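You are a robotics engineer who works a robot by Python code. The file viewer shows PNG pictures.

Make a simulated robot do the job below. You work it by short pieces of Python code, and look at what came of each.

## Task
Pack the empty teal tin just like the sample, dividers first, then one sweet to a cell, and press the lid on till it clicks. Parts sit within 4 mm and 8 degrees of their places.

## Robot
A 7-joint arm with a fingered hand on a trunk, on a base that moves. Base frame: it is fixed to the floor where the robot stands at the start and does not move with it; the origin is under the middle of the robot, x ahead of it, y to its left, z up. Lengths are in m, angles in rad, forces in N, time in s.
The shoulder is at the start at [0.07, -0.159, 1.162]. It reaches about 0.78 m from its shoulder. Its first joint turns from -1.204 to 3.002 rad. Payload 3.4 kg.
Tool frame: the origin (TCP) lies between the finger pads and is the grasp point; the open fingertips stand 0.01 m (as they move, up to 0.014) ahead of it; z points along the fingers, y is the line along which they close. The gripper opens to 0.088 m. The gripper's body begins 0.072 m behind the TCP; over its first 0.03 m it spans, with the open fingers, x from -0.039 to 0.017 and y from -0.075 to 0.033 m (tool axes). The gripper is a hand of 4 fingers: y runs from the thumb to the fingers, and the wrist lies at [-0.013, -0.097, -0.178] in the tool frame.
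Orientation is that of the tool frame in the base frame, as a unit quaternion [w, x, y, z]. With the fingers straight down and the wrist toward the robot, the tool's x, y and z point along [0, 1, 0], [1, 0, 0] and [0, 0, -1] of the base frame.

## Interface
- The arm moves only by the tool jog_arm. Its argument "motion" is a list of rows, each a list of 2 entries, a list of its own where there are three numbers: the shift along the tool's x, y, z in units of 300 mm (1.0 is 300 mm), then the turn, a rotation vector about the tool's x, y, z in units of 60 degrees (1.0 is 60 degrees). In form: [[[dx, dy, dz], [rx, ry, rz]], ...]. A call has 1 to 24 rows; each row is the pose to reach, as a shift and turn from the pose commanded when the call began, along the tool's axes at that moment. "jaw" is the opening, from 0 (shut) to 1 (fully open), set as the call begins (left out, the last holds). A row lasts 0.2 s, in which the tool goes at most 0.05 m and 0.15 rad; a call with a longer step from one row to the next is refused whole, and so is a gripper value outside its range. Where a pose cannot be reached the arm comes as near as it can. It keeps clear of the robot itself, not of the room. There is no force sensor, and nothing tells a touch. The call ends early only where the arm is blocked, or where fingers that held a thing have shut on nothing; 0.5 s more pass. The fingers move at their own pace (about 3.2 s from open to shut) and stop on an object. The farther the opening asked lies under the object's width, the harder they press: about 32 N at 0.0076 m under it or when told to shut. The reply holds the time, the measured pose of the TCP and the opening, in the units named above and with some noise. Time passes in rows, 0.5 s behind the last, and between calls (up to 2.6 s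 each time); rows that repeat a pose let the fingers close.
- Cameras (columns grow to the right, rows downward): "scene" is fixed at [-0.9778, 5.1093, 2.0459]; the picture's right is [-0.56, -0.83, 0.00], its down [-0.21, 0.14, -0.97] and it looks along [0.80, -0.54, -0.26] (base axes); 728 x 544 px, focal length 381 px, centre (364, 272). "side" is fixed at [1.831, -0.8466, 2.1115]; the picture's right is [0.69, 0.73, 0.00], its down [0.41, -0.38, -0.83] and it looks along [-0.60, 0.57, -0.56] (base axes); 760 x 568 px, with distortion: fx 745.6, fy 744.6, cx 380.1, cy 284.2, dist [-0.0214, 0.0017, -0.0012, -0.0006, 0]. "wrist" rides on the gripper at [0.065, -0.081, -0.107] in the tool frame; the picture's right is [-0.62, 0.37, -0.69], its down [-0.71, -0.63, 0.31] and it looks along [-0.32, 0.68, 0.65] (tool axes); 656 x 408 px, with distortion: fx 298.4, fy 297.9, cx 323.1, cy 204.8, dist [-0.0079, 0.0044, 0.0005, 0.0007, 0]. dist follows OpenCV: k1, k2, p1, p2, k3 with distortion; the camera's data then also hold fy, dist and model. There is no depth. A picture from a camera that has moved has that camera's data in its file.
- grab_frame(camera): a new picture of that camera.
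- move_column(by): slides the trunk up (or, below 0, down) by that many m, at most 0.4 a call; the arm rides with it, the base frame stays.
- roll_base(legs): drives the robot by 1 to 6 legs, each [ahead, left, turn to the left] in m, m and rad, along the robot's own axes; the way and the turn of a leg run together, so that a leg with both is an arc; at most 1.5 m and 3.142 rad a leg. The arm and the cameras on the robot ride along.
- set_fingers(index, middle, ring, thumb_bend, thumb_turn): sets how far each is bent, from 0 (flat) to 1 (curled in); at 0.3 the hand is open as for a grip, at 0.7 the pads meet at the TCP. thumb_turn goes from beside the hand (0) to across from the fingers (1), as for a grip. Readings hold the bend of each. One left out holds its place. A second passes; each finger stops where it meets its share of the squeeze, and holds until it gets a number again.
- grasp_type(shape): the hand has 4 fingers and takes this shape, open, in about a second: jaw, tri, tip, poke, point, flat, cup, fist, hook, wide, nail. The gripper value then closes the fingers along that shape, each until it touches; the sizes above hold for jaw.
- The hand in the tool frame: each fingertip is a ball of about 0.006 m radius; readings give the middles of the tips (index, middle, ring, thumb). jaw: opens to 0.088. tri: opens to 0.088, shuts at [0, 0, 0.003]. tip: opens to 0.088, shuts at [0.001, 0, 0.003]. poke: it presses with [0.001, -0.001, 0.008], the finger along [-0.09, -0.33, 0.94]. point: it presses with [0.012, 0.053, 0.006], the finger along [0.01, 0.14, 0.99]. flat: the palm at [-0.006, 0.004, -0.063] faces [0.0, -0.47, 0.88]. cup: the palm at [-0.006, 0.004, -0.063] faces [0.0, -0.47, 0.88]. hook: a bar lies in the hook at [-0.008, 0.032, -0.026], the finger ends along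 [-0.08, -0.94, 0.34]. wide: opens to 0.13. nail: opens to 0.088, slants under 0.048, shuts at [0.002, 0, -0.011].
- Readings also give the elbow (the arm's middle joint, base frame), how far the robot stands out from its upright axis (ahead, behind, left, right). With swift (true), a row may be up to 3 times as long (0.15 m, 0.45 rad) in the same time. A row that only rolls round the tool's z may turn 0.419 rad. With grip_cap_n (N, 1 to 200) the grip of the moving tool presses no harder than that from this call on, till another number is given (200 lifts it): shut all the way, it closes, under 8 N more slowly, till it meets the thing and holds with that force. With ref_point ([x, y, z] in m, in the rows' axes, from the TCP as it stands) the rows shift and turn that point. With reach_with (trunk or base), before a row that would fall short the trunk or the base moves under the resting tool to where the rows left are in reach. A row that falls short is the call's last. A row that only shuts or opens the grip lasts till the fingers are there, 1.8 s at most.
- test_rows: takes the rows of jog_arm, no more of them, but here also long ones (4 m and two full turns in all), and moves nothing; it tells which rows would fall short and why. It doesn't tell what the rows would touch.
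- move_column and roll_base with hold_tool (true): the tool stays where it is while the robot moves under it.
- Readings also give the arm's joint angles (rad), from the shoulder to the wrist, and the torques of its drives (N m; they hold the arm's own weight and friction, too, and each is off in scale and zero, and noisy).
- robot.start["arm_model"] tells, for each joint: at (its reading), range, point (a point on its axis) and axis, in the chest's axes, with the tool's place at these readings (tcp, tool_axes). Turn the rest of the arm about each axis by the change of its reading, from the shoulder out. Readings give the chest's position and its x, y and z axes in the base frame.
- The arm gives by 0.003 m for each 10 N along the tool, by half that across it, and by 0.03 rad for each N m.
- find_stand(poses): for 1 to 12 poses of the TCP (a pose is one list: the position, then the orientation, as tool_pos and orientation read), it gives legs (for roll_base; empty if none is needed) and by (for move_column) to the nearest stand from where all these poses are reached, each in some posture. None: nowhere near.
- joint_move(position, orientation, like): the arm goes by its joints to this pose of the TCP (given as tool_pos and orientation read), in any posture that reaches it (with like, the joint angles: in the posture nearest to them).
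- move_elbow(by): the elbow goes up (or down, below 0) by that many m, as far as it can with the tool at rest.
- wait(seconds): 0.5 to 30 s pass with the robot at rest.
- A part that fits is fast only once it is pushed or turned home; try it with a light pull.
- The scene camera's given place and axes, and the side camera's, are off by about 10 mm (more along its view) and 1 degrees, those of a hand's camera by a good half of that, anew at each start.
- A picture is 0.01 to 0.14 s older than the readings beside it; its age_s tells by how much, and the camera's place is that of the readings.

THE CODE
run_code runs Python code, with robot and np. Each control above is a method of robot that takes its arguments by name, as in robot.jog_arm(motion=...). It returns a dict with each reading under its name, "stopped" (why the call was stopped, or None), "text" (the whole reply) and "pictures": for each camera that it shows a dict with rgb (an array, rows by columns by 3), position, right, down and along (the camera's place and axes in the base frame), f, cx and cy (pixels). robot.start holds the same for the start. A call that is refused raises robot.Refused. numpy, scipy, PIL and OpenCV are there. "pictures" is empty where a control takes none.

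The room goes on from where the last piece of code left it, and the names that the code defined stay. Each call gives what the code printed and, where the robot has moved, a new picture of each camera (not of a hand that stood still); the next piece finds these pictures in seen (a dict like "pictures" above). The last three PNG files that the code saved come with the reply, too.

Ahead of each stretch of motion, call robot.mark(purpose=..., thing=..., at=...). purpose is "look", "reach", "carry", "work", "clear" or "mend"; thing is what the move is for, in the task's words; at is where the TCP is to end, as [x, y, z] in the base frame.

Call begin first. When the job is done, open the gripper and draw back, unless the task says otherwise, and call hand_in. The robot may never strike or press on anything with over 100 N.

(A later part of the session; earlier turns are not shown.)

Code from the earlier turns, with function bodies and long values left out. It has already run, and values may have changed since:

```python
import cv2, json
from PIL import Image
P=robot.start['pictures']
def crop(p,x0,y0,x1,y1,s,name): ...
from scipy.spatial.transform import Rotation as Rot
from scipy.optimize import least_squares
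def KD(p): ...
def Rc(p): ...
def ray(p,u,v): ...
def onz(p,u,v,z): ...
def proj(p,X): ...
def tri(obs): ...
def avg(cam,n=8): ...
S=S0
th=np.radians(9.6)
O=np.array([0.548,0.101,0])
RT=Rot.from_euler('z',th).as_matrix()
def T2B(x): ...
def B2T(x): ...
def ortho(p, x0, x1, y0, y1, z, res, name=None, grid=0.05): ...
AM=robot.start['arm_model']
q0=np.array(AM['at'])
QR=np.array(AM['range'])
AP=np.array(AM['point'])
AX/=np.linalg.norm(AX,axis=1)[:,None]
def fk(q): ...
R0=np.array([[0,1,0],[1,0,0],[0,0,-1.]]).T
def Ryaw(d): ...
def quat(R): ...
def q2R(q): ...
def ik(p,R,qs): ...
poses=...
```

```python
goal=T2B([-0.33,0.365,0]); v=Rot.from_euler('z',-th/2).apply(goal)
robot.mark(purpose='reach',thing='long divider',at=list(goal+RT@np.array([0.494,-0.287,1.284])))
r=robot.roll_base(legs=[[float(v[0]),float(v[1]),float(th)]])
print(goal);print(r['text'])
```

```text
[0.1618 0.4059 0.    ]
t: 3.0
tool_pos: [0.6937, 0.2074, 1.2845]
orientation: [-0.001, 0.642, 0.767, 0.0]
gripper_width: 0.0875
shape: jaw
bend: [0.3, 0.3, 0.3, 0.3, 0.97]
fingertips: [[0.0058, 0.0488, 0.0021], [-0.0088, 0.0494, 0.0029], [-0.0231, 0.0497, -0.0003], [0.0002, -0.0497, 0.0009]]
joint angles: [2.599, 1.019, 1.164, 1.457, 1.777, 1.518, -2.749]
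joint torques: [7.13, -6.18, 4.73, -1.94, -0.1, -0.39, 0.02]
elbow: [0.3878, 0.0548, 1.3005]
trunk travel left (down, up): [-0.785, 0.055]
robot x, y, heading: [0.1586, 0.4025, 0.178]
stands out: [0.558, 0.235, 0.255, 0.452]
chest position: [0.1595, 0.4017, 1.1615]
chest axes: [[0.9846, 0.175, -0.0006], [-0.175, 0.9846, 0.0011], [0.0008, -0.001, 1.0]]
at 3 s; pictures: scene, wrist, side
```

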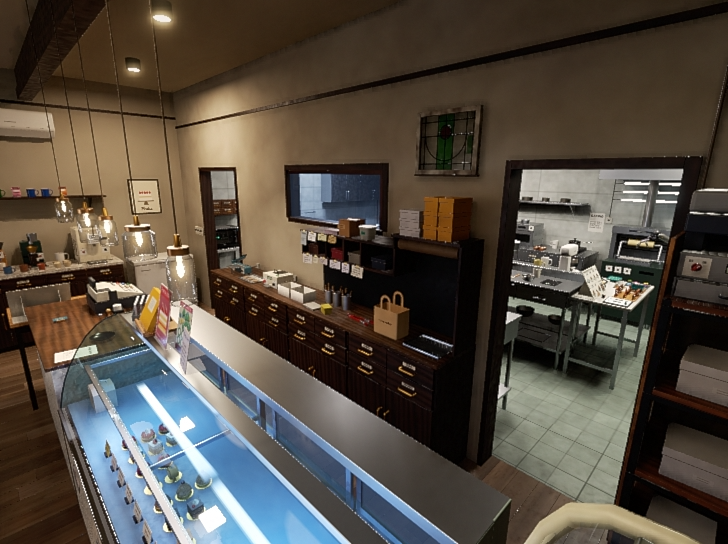

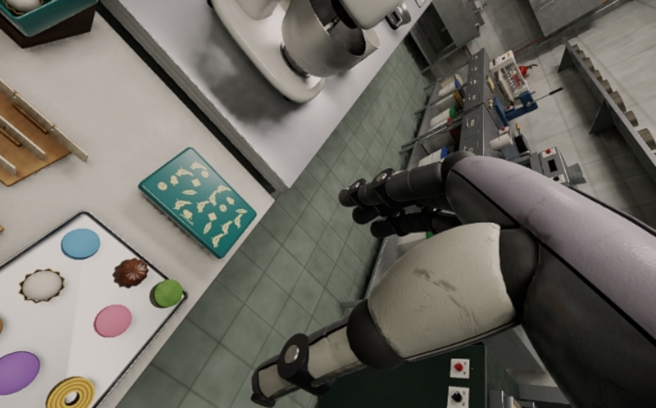

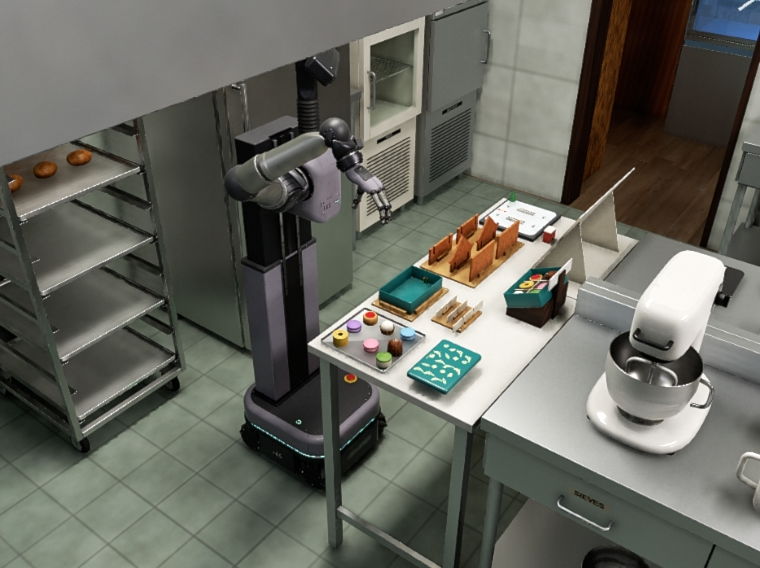

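```python
V={}
def snap(name,n=6,side=True):
    fs=[robot.grab_frame(camera='wrist')['pictures']['wrist'] for i in range(n)]
    p=dict(fs[0]); p['rgb']=np.mean([q['rgb'].astype(float) for q in fs],0).round().astype(np.uint8)
    p['sd']=np.std([q['position'] for q in fs],0)
    for k in ['position','right','down','along']: p[k]=np.mean([q[k] for q in fs],0)
    p['r']={k:v for k,v in last.items() if k!='pictures'}
    if side: p['side']=avg('side',4)
    V[name]=p; return p
last=r
W=snap('v0',8); print(W['sd'],W['position'],seen['wrist']['position'],r['pictures']['wrist']['position'])
for rr,p in [(robot.start,P['wrist']),(r,r['pictures']['wrist']),(r,W)]:
    R=q2R(rr['orientation']); print(R.T@(p['position']-rr['tool_pos'])); print(R.T@Rc(p))
print(r['tool_pos'],r['orientation'])
ortho(W,-0.05,0.55,-0.05,0.6,0.85,0.0006,'a.png')
crop(W,0,0,330,408,3,'b.png')
```

```text
Traceback (most recent call last):
  File "code7", line 12, in <module>
    W=snap('v0',8); print(W['sd'],W['position'],seen['wrist']['position'],r['pictures']['wrist']['position'])
                                                                          ~~~~~~~~~~~~~^^^^^^^^^
KeyError: 'wrist'
at 3 s; pictures: none, as the robot has not moved
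```

```python
print(W['sd'],W['position'],seen['wrist']['position'],r['pictures'].keys())
for rr,p in [(robot.start,P['wrist']),(r,seen['wrist']),(r,W)]:
    R=q2R(rr['orientation']); print(R.T@(p['position']-rr['tool_pos'])); print(R.T@Rc(p))
print(r['tool_pos'],r['orientation'])
a=robot.grab_frame(camera='wrist')['pictures']['wrist'];b=robot.grab_frame(camera='wrist')['pictures']['wrist']
print(np.abs(a['rgb'].astype(int)-b['rgb']).mean(),a['position'],b['position'],a['right'],b['right'])
ortho(W,-0.05,0.55,-0.05,0.6,0.85,0.0006,'a.png')
crop(W,0,0,330,408,3,'b.png')
```

```text
[0. 0. 0.] [0.6019 0.2592 1.3924] [0.6019 0.2592 1.3924] dict_keys([])
[ 0.0646 -0.083  -0.1082]
[[-0.6202 -0.7139 -0.3251]
 [ 0.3688 -0.6312  0.6823]
 [-0.6923  0.3033  0.6548]]
[ 0.0673 -0.0814 -0.1077]
[[-0.6211 -0.7131 -0.325 ]
 [ 0.3672 -0.6311  0.6833]
 [-0.6924  0.305   0.6538]]
[ 0.0673 -0.0814 -0.1077]
[[-0.6211 -0.7131 -0.325 ]
 [ 0.3672 -0.6311  0.6833]
 [-0.6924  0.305   0.6538]]
[0.6937, 0.2074, 1.2845] [-0.001, 0.642, 0.767, 0.0]
2.300145464689941 [0.6019 0.2592 1.3924] [0.6019 0.2592 1.3924] [ 0.4719 -0.5476  0.691 ] [ 0.4719 -0.5476  0.691 ]
at 3 s; pictures: a.png, b.png
```

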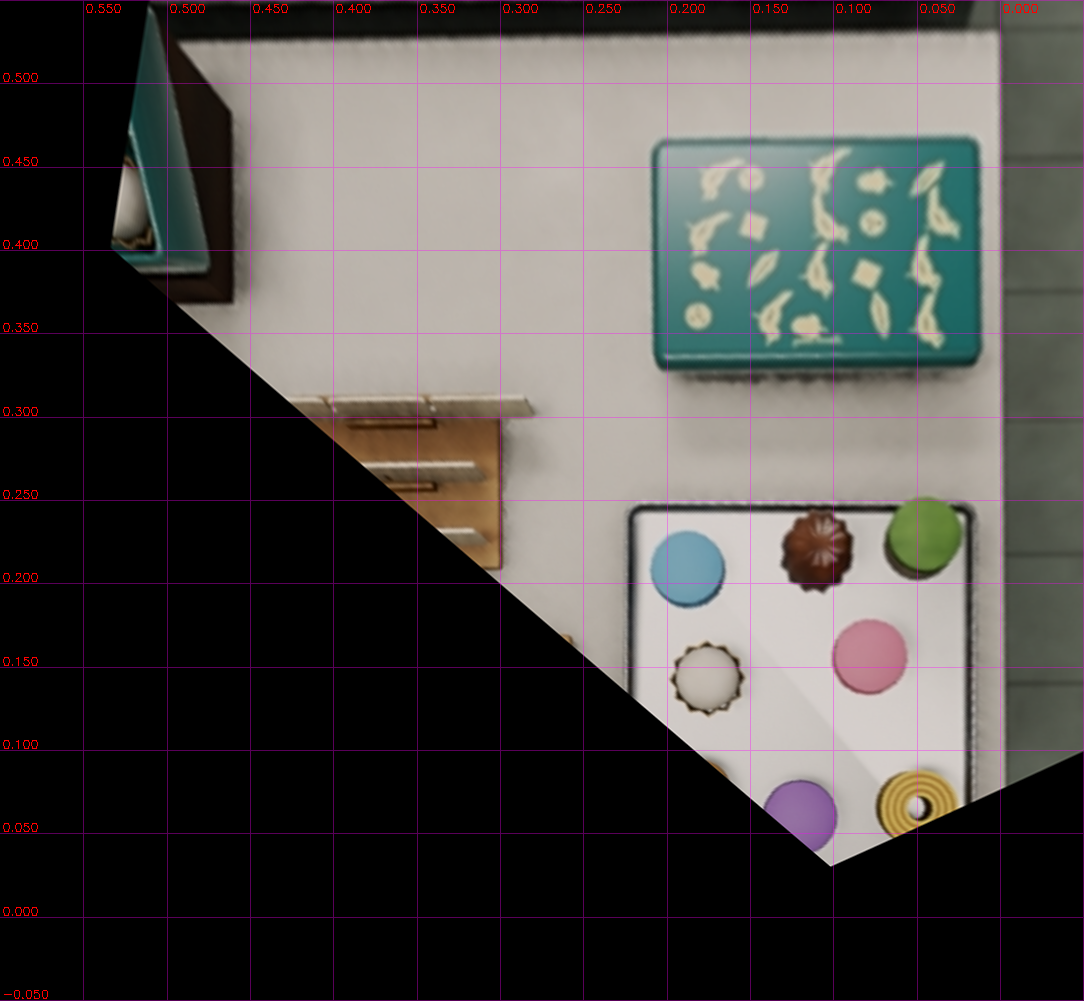

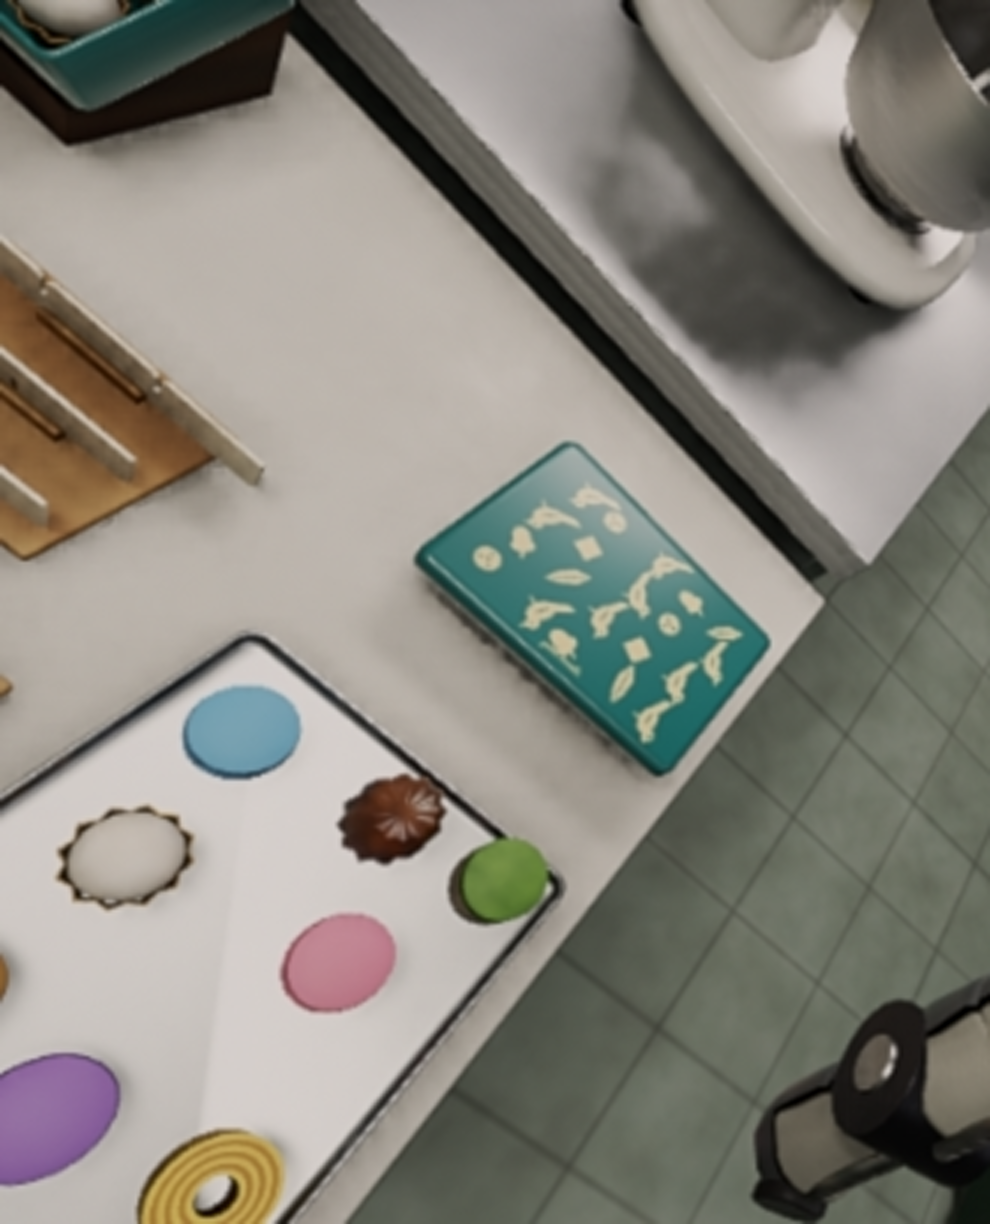

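```python
from scipy.spatial.transform import Slerp
MP=np.array([0.065,-0.081,-0.107]); 
def orth(M):
    u,s,vt=np.linalg.svd(M); return u@vt
MR=orth(q2R(robot.start['orientation']).T@Rc(P['wrist'])+q2R(r['orientation']).T@Rc(W))
def toolcam(p):  # tool pose in table frame from the hand camera's data
    R=orth(Rc(p))@MR.T; return B2T(p['position']-R@MP),RT.T@R
def ypr(R):
    return Rot.from_matrix(R@R0.T).as_euler('xyz',degrees=True)
cmd=list(toolcam(W)); LOG=[]
def state(r,pr=True):
    global last,meas
    last=r
    p=robot.grab_frame(camera='wrist')['pictures']['wrist']; meas=toolcam(p)
    LOG.append(({k:v for k,v in r.items() if k!='pictures'},{k:v for k,v in p.items() if k!='rgb'},cmd[0].copy(),cmd[1].copy()))
    if pr:
        print('t',r['t'],'stopped',r['stopped'],'cmd',cmd[0],ypr(cmd[1]).round(2),'| cam',meas[0],ypr(meas[1]).round(2),'| read',B2T(r['tool_pos']),'w',r['gripper_width'])
        print('  tips',r['fingertips'],'bend',r['bend']); print('  q',r['joint angles'],'tau',r['joint torques'],'trunk',r['trunk travel left (down, up)'])
def plan(wps,v=0.04,w=0.12,blend=0.03,ease=True):
    # wps: list of (pos,R) in table frame; rounded corners, eased ends
    ps=[cmd[0]]+[np.array(a,float) for a,b in wps]; Rs=[cmd[1]]+[b for a,b in wps]
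    L=[max(np.linalg.norm(ps[i+1]-ps[i]),Rot.from_matrix(Rs[i+1]@Rs[i].T).magnitude()*v/w,1e-6) for i in range(len(wps))]
    s=np.r_[0,np.cumsum(L)]; sl=Slerp(s,Rot.from_matrix(Rs)); ps=np.array(ps)
    def lin(u): return np.array([np.interp(u,s,ps[:,k]) for k in range(3)])
    def pos(u):
        for i in range(1,len(s)-1):
            b=min(blend,L[i-1]/2,L[i]/2)
            if abs(u-s[i])<b:
                t=(u-s[i]+b)/(2*b); return (1-t)**2*lin(s[i]-b)+2*t*(1-t)*ps[i]+t*t*lin(s[i]+b)
        return lin(u)
    n=max(1,int(np.ceil(s[-1]/v-1e-6)))
    st=np.ones(n)
    if ease and n>=3: st=np.r_[0.5,np.ones(n-1),0.5]
    us=np.minimum(np.cumsum(st)/st.sum()*s[-1],s[-1])
    return [(pos(u),sl(u).as_matrix()) for u in us]
def rows(path):
    return [[[float(x) for x in cmd[1].T@(p-cmd[0])/0.3],[float(x) for x in Rot.from_matrix(cmd[1].T@R).as_rotvec()/np.radians(60)]] for p,R in path]
def run(path,width=None,cap=None,pr=True):
    global cmd
    kw={}
    if width is not None: kw['jaw']=float(np.clip(width/(0.13 if last['shape']=='wide' else 0.088),0,1))
    if cap is not None: kw['grip_cap_n']=cap
    r=robot.jog_arm(motion=rows(path),**kw)
    cmd=[path[-1][0].copy(),path[-1][1].copy()]
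    if r['stopped']: print('!!!',r['text'])
    state(r,pr); return r
def go(wps,width=None,cap=None,pr=True,**k): return run(plan(wps,**k),width,cap,pr)
def test(wps,**k): print(robot.test_rows(motion=rows(plan(wps,**k)))['text'])
def mark(pu,thing,at): robot.mark(purpose=pu,thing=thing,at=[float(x) for x in T2B(at)])
print(cmd[0],ypr(cmd[1]))
test([([0.13,0.36,1.13],Ryaw(0)),([0.295,0.35,0.89],Ryaw(0))])
mark('reach','long divider',[0.295,0.35,0.885])
state(robot.grasp_type(shape='tri'))
go([([0.13,0.36,1.13],Ryaw(0))],width=0.02)
W=snap('v1')
ortho(W,-0.05,0.6,-0.05,0.75,0.85,0.0007,'a.png')
crop(W,0,0,330,408,3,'b.png')
```

```text
[0.1611 0.0829 1.2852] [0.1128 0.023  0.5201]
every row is in reach
fingertips at the last pose, as now bent (base frame): [[0.828, 0.507, 0.887], [0.831, 0.494, 0.886], [0.834, 0.48, 0.889], [0.731, 0.486, 0.888]]
t 3.9 stopped None cmd [0.1611 0.0829 1.2852] [0.11 0.02 0.52] | cam [0.1608 0.0795 1.284 ] [0.15 0.01 0.47] | read [0.1621 0.0812 1.2838] w 0.0865
  tips [[0.0067, 0.0489, 0.0024], [-0.0076, 0.0497, 0.0034], [-0.0215, -0.0055, -0.0418], [0.0002, -0.0497, 0.0009]] bend [0.31, 0.3, 0.92, 0.3, 0.97]
  q [2.599, 1.019, 1.164, 1.457, 1.777, 1.518, -2.749] tau [7.31, -6.25, 4.78, -1.91, -0.1, -0.37, 0.02] trunk [-0.785, 0.055]
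t 7.1 stopped None cmd [0.13 0.36 1.13] [-0.  0.  0.] | cam [0.1313 0.359  1.1284] [-0.13  0.08 -0.01] | read [0.1321 0.3597 1.1278] w 0.0219
  tips [[0.007, 0.0148, 0.0032], [-0.007, 0.0167, 0.0032], [-0.0209, -0.0065, -0.0472], [-0.0002, -0.0163, 0.0014]] bend [0.62, 0.61, 0.95, 0.6, 1.0]
  q [2.423, 0.545, 1.134, 1.984, 1.606, 1.21, -1.738] tau [8.28, -0.88, 4.63, -3.69, -0.31, -0.06, 0.01] trunk [-0.785, 0.055]
at 7 s; pictures: scene, wrist, side, a.png, b.png
```

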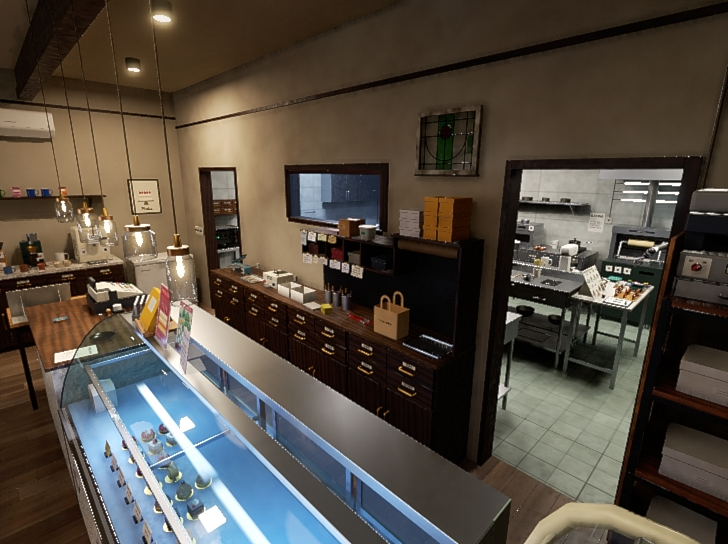

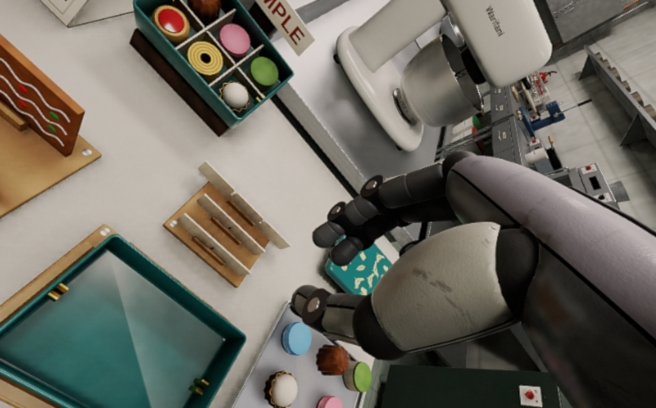

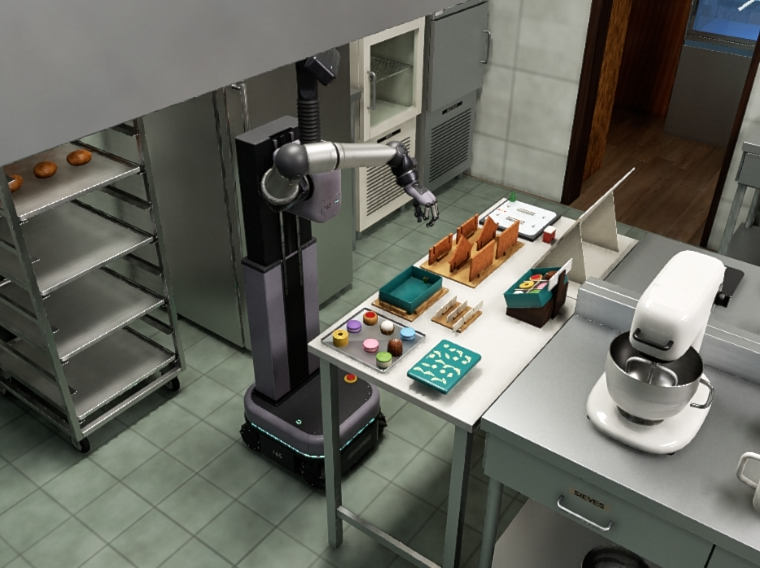

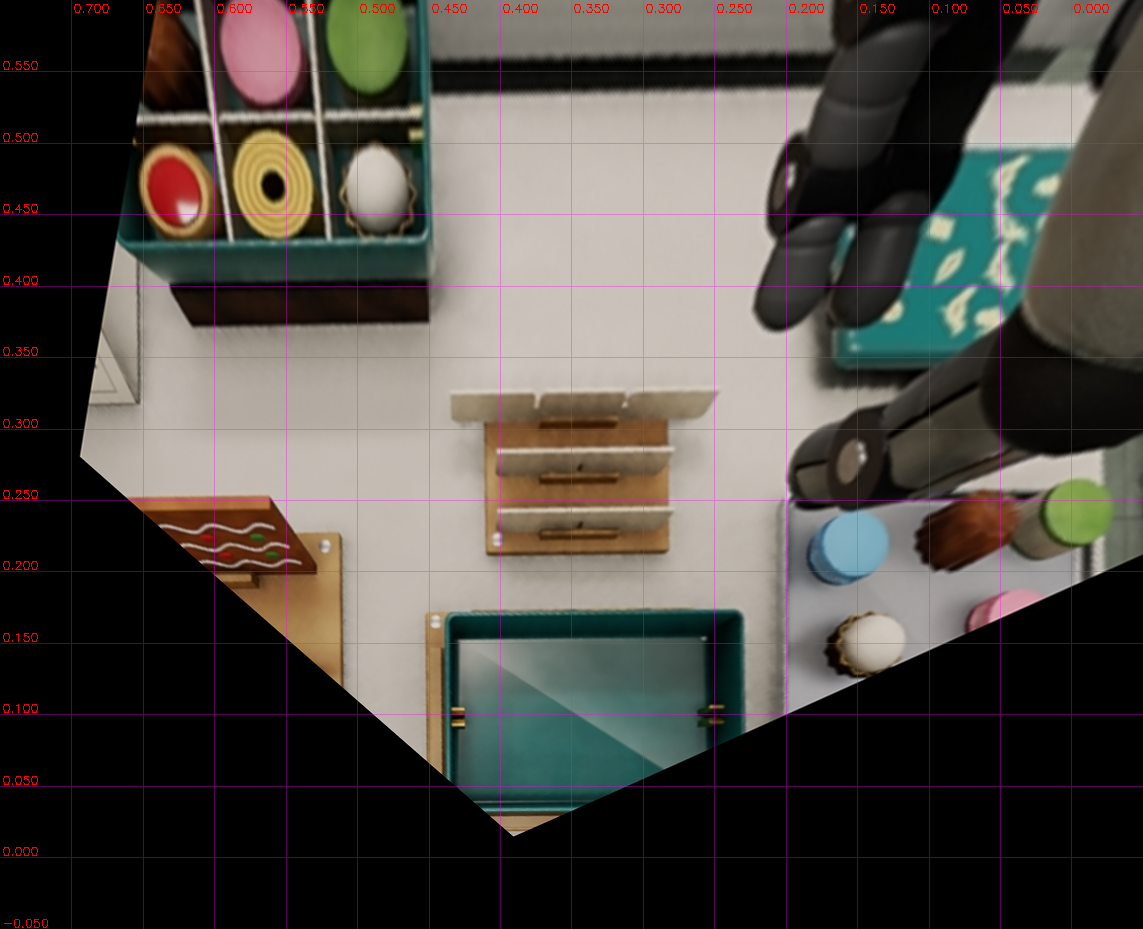

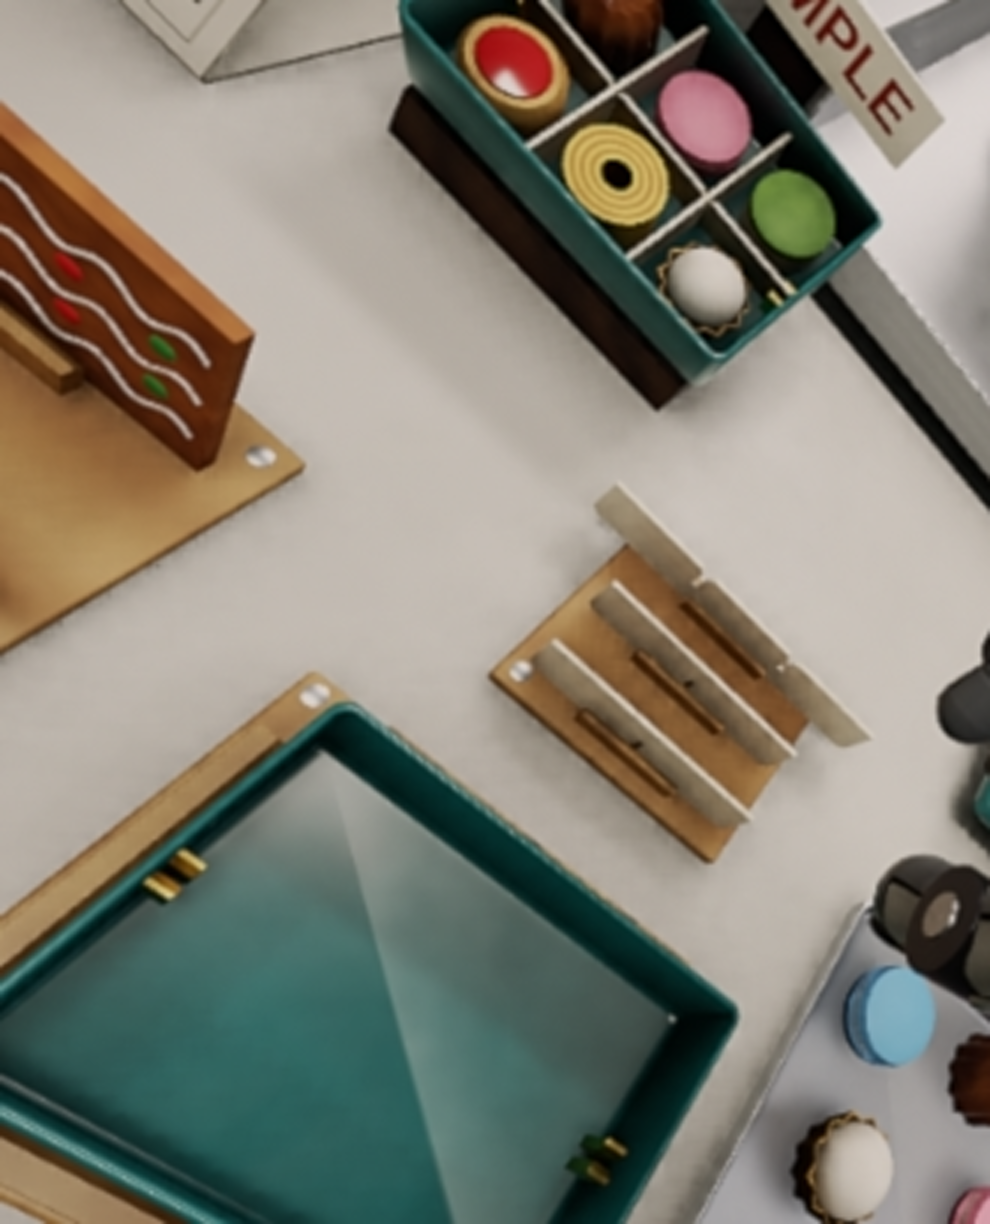

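```python
go([([0.265,0.352,0.975],Ryaw(0))])
W=snap('v2')
ortho(W,0.1,0.55,-0.05,0.55,0.85,0.0005,'a.png')
crop(W,0,0,440,408,3,'b.png')
```

```text
t 8.9 stopped None cmd [0.265 0.352 0.975] [-0.  0.  0.] | cam [0.2639 0.352  0.9747] [-0.16  0.23  0.03] | read [0.2655 0.3509 0.9743] w 0.0219
  tips [[0.0068, 0.0167, 0.0027], [-0.007, 0.0167, 0.0032], [-0.0209, -0.0065, -0.0472], [-0.0002, -0.0163, 0.0014]] bend [0.62, 0.61, 0.95, 0.6, 1.0]
  q [1.99, 0.361, 0.958, 1.534, 1.326, 0.895, -1.806] tau [11.87, -0.41, 4.7, -2.87, -0.34, -0.2, 0.08] trunk [-0.785, 0.055]
at 9 s; pictures: scene, wrist, side, a.png, b.png
```

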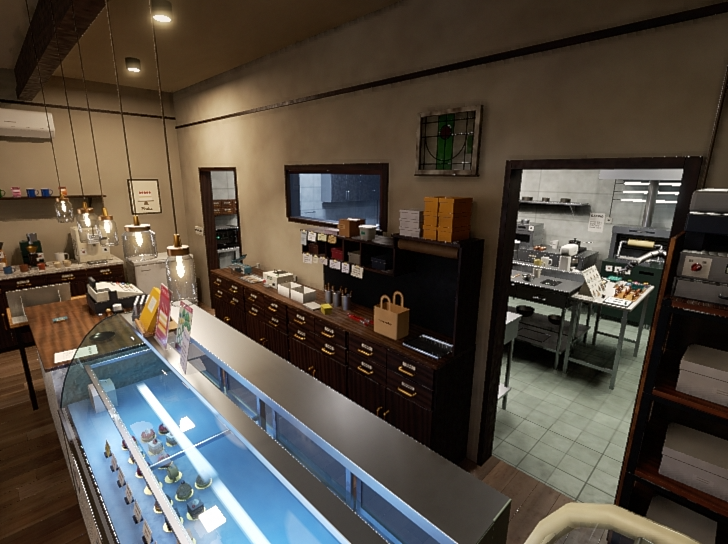

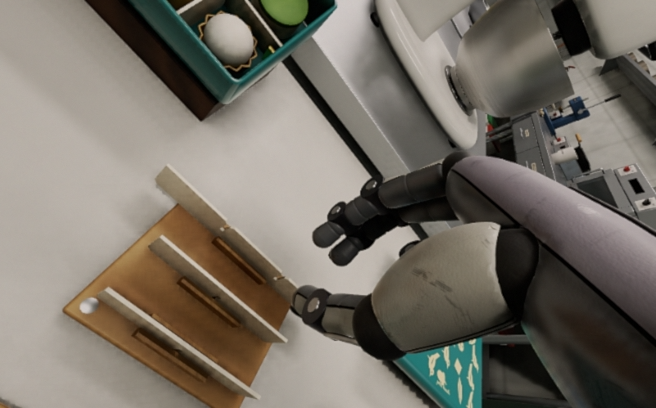

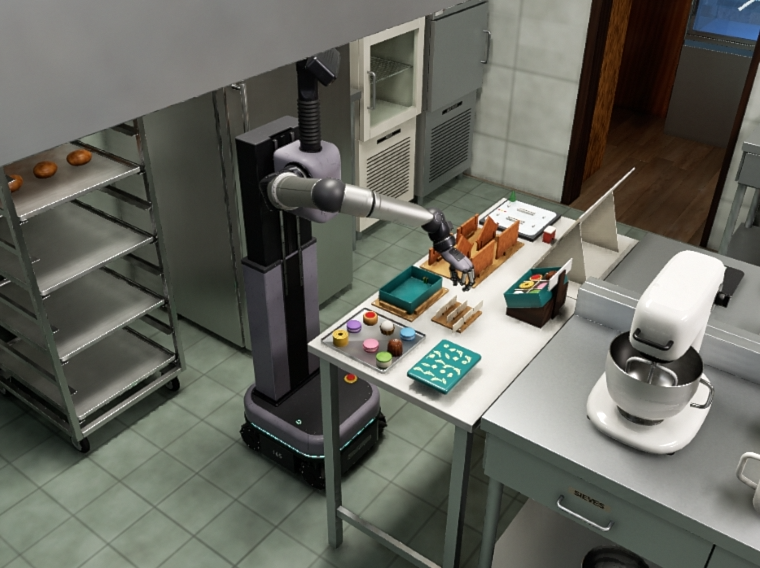

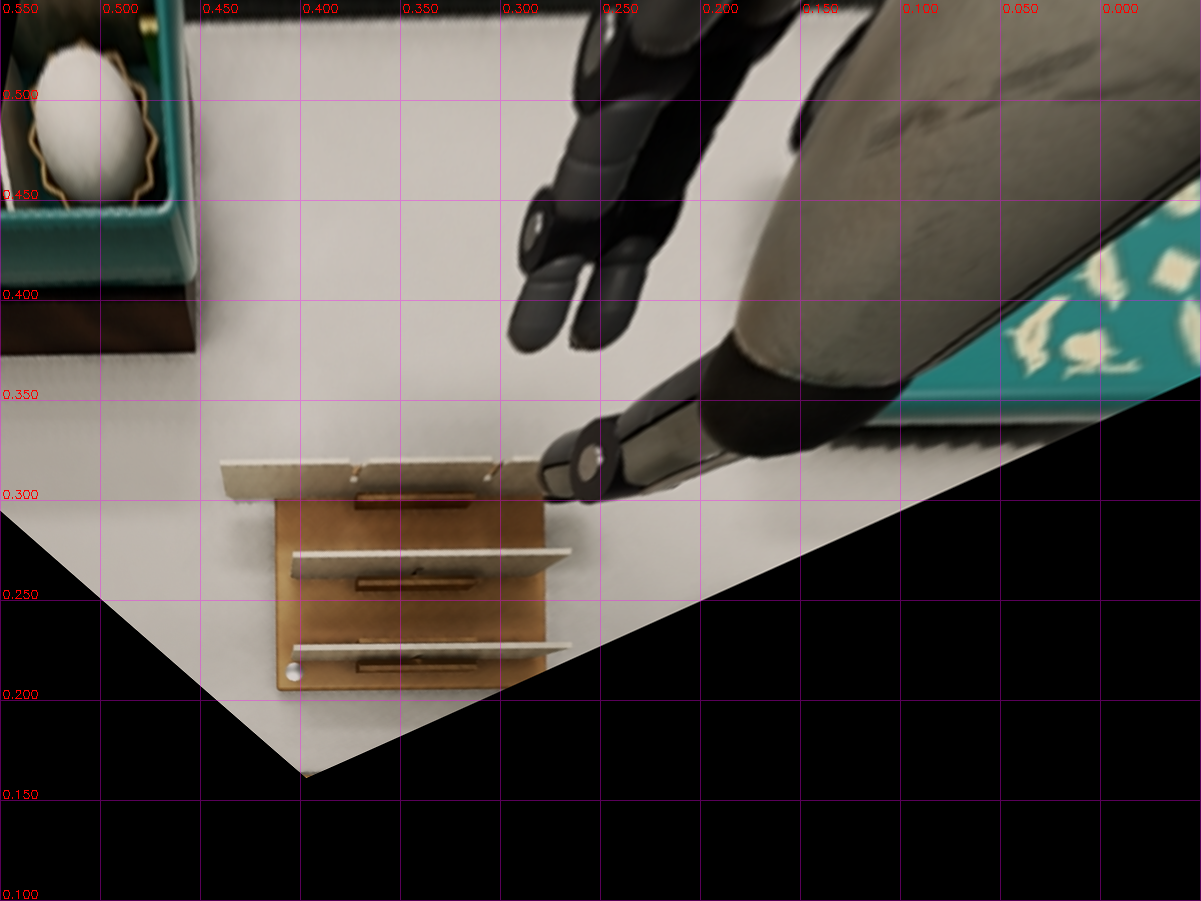

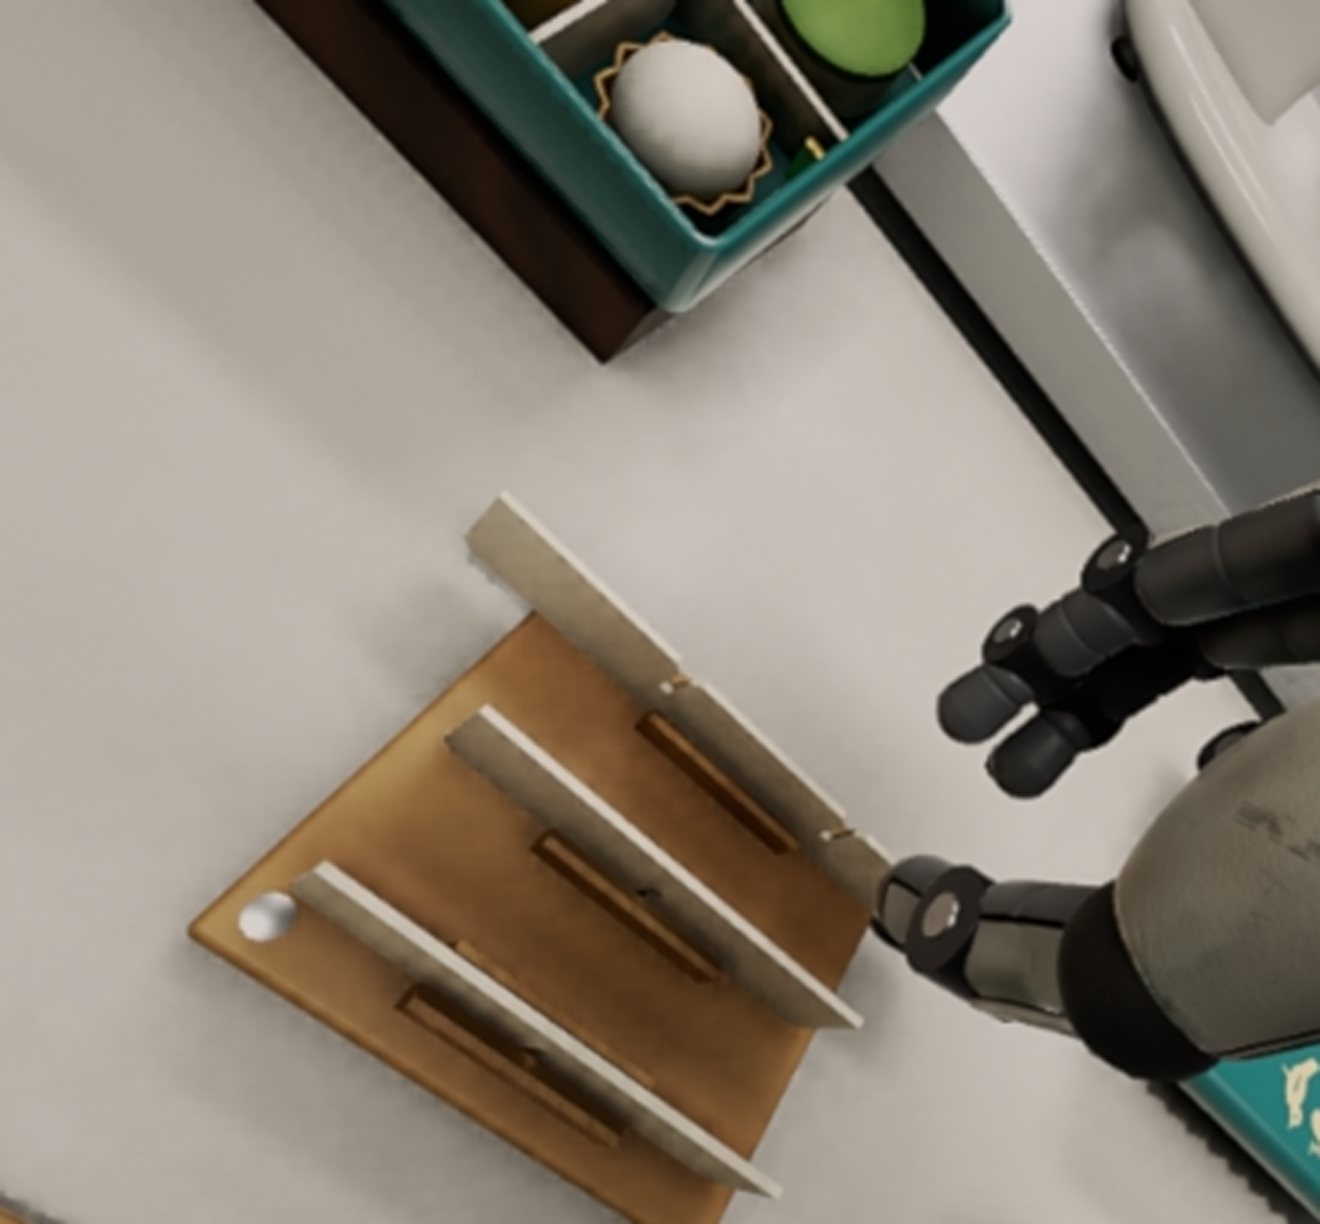

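```python
crop(V['v1'],150,140,310,300,7,'a.png')
crop(V['v2'],50,150,310,408,5,'b.png')
crop(V['v0'],0,30,290,280,5,'c.png')
```

```text
at 9 s; pictures: a.png, b.png, c.png
```

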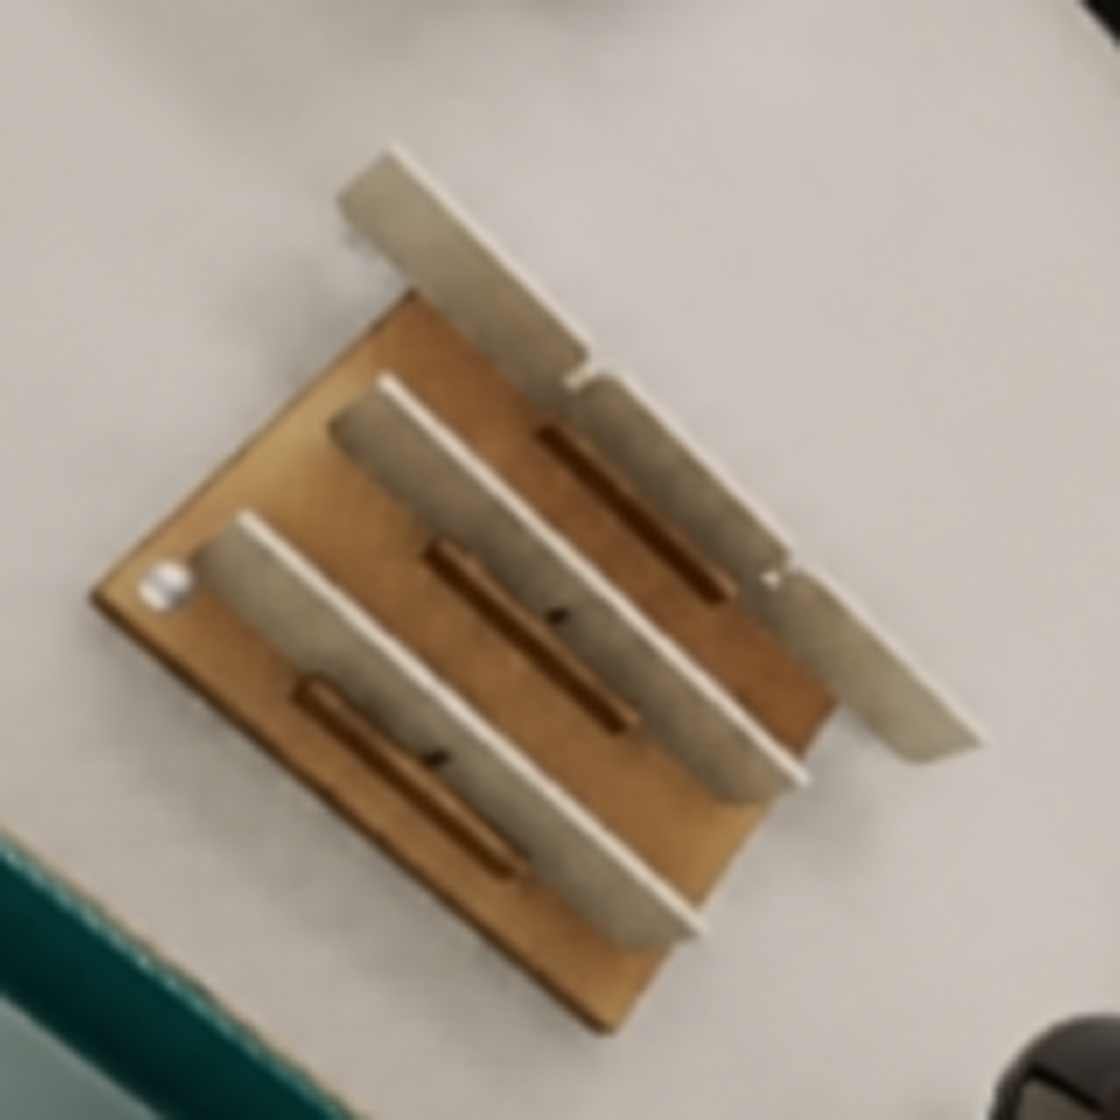

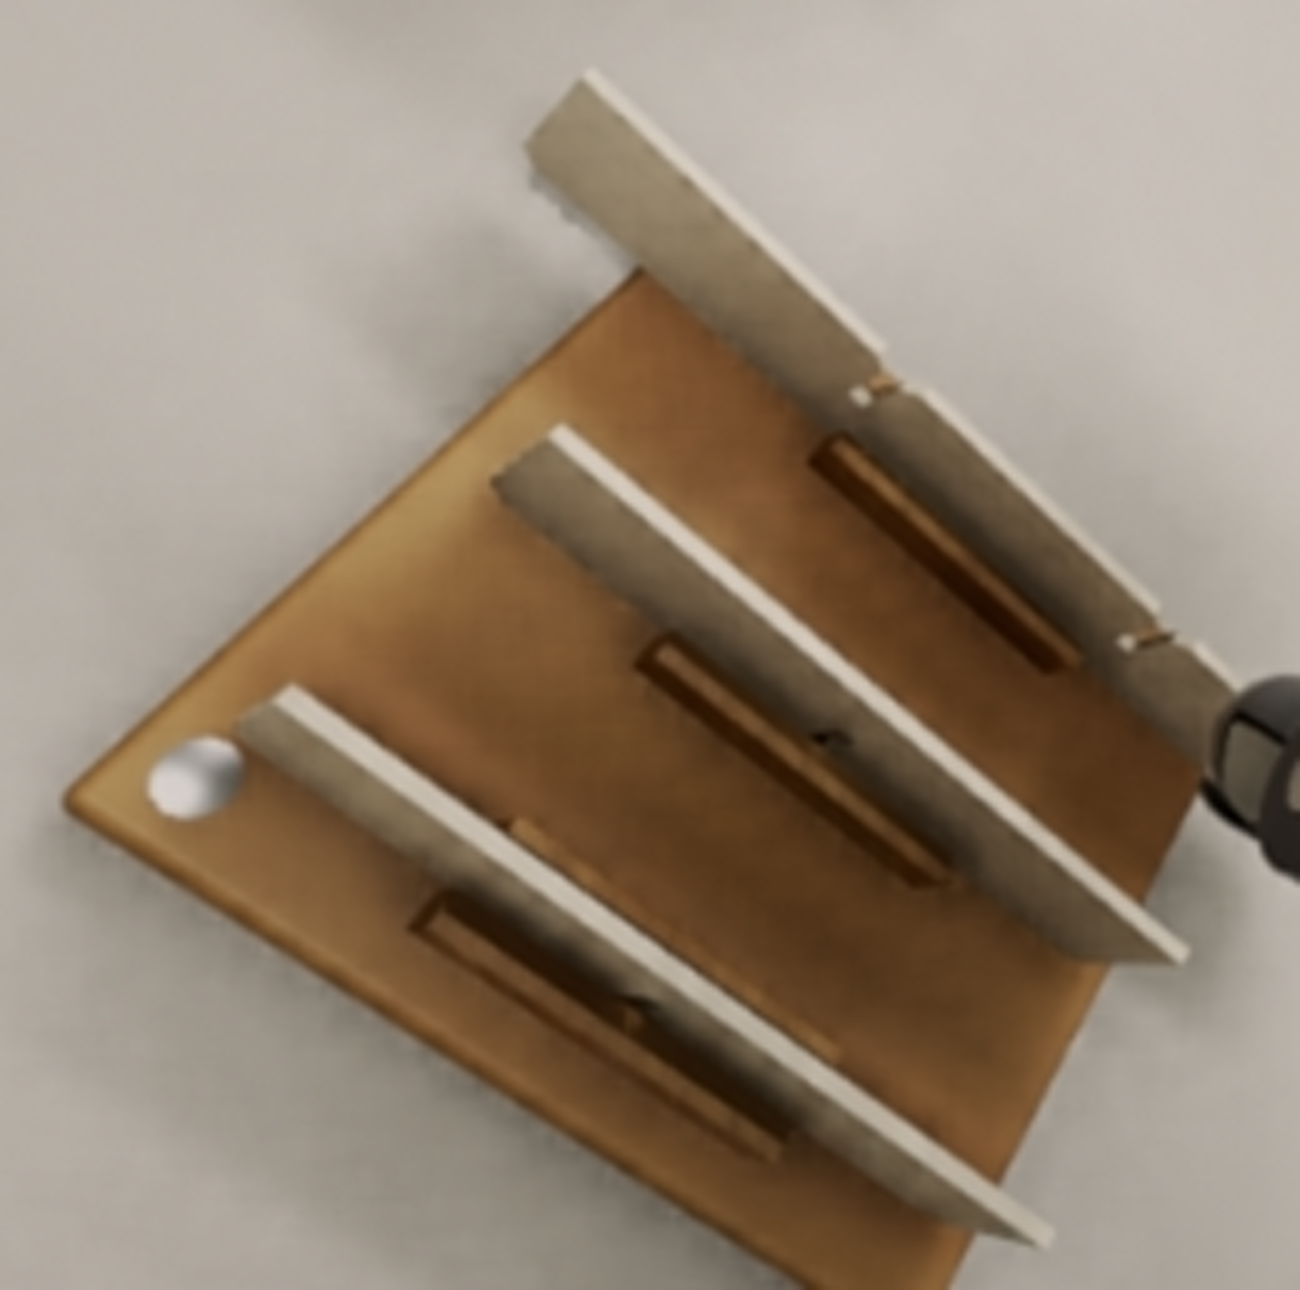

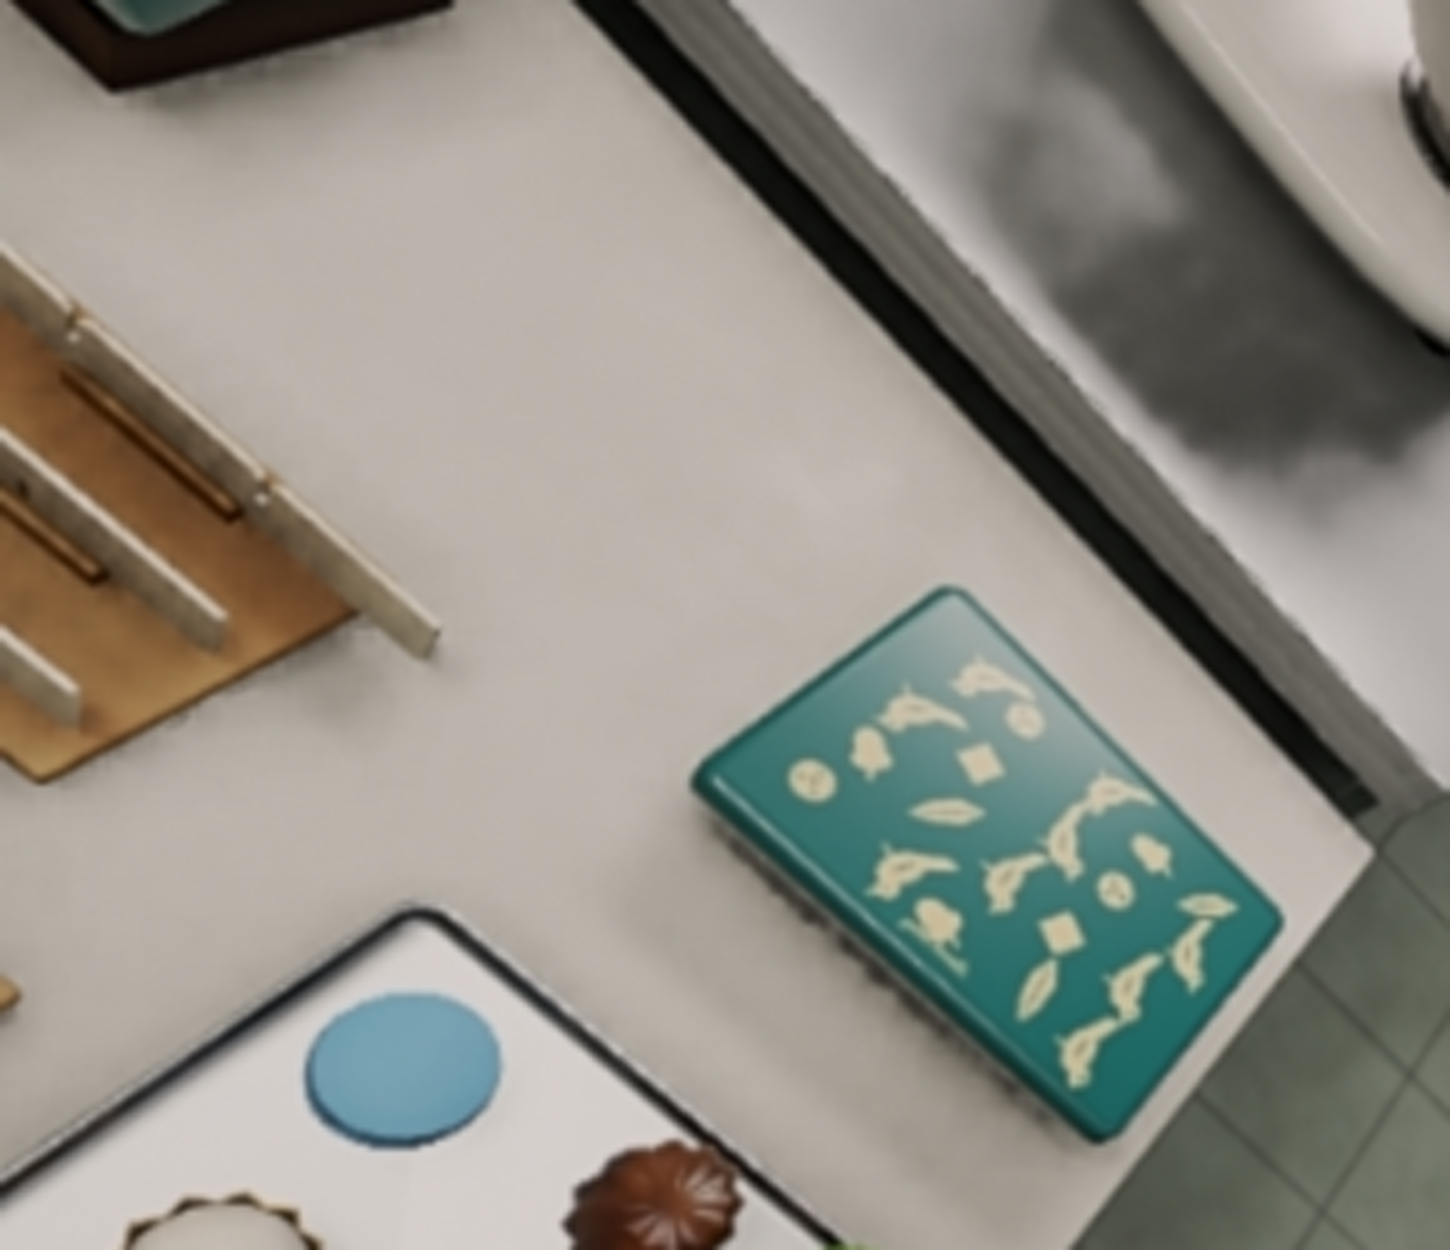

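```python
crop(V['v1'],0,210,260,408,5,'a.png')
crop(V['v1'],250,200,420,408,6,'b.png')
crop(V['v2'],280,200,490,408,6,'c.png')
```

```text
at 9 s; pictures: a.png, b.png, c.png
```

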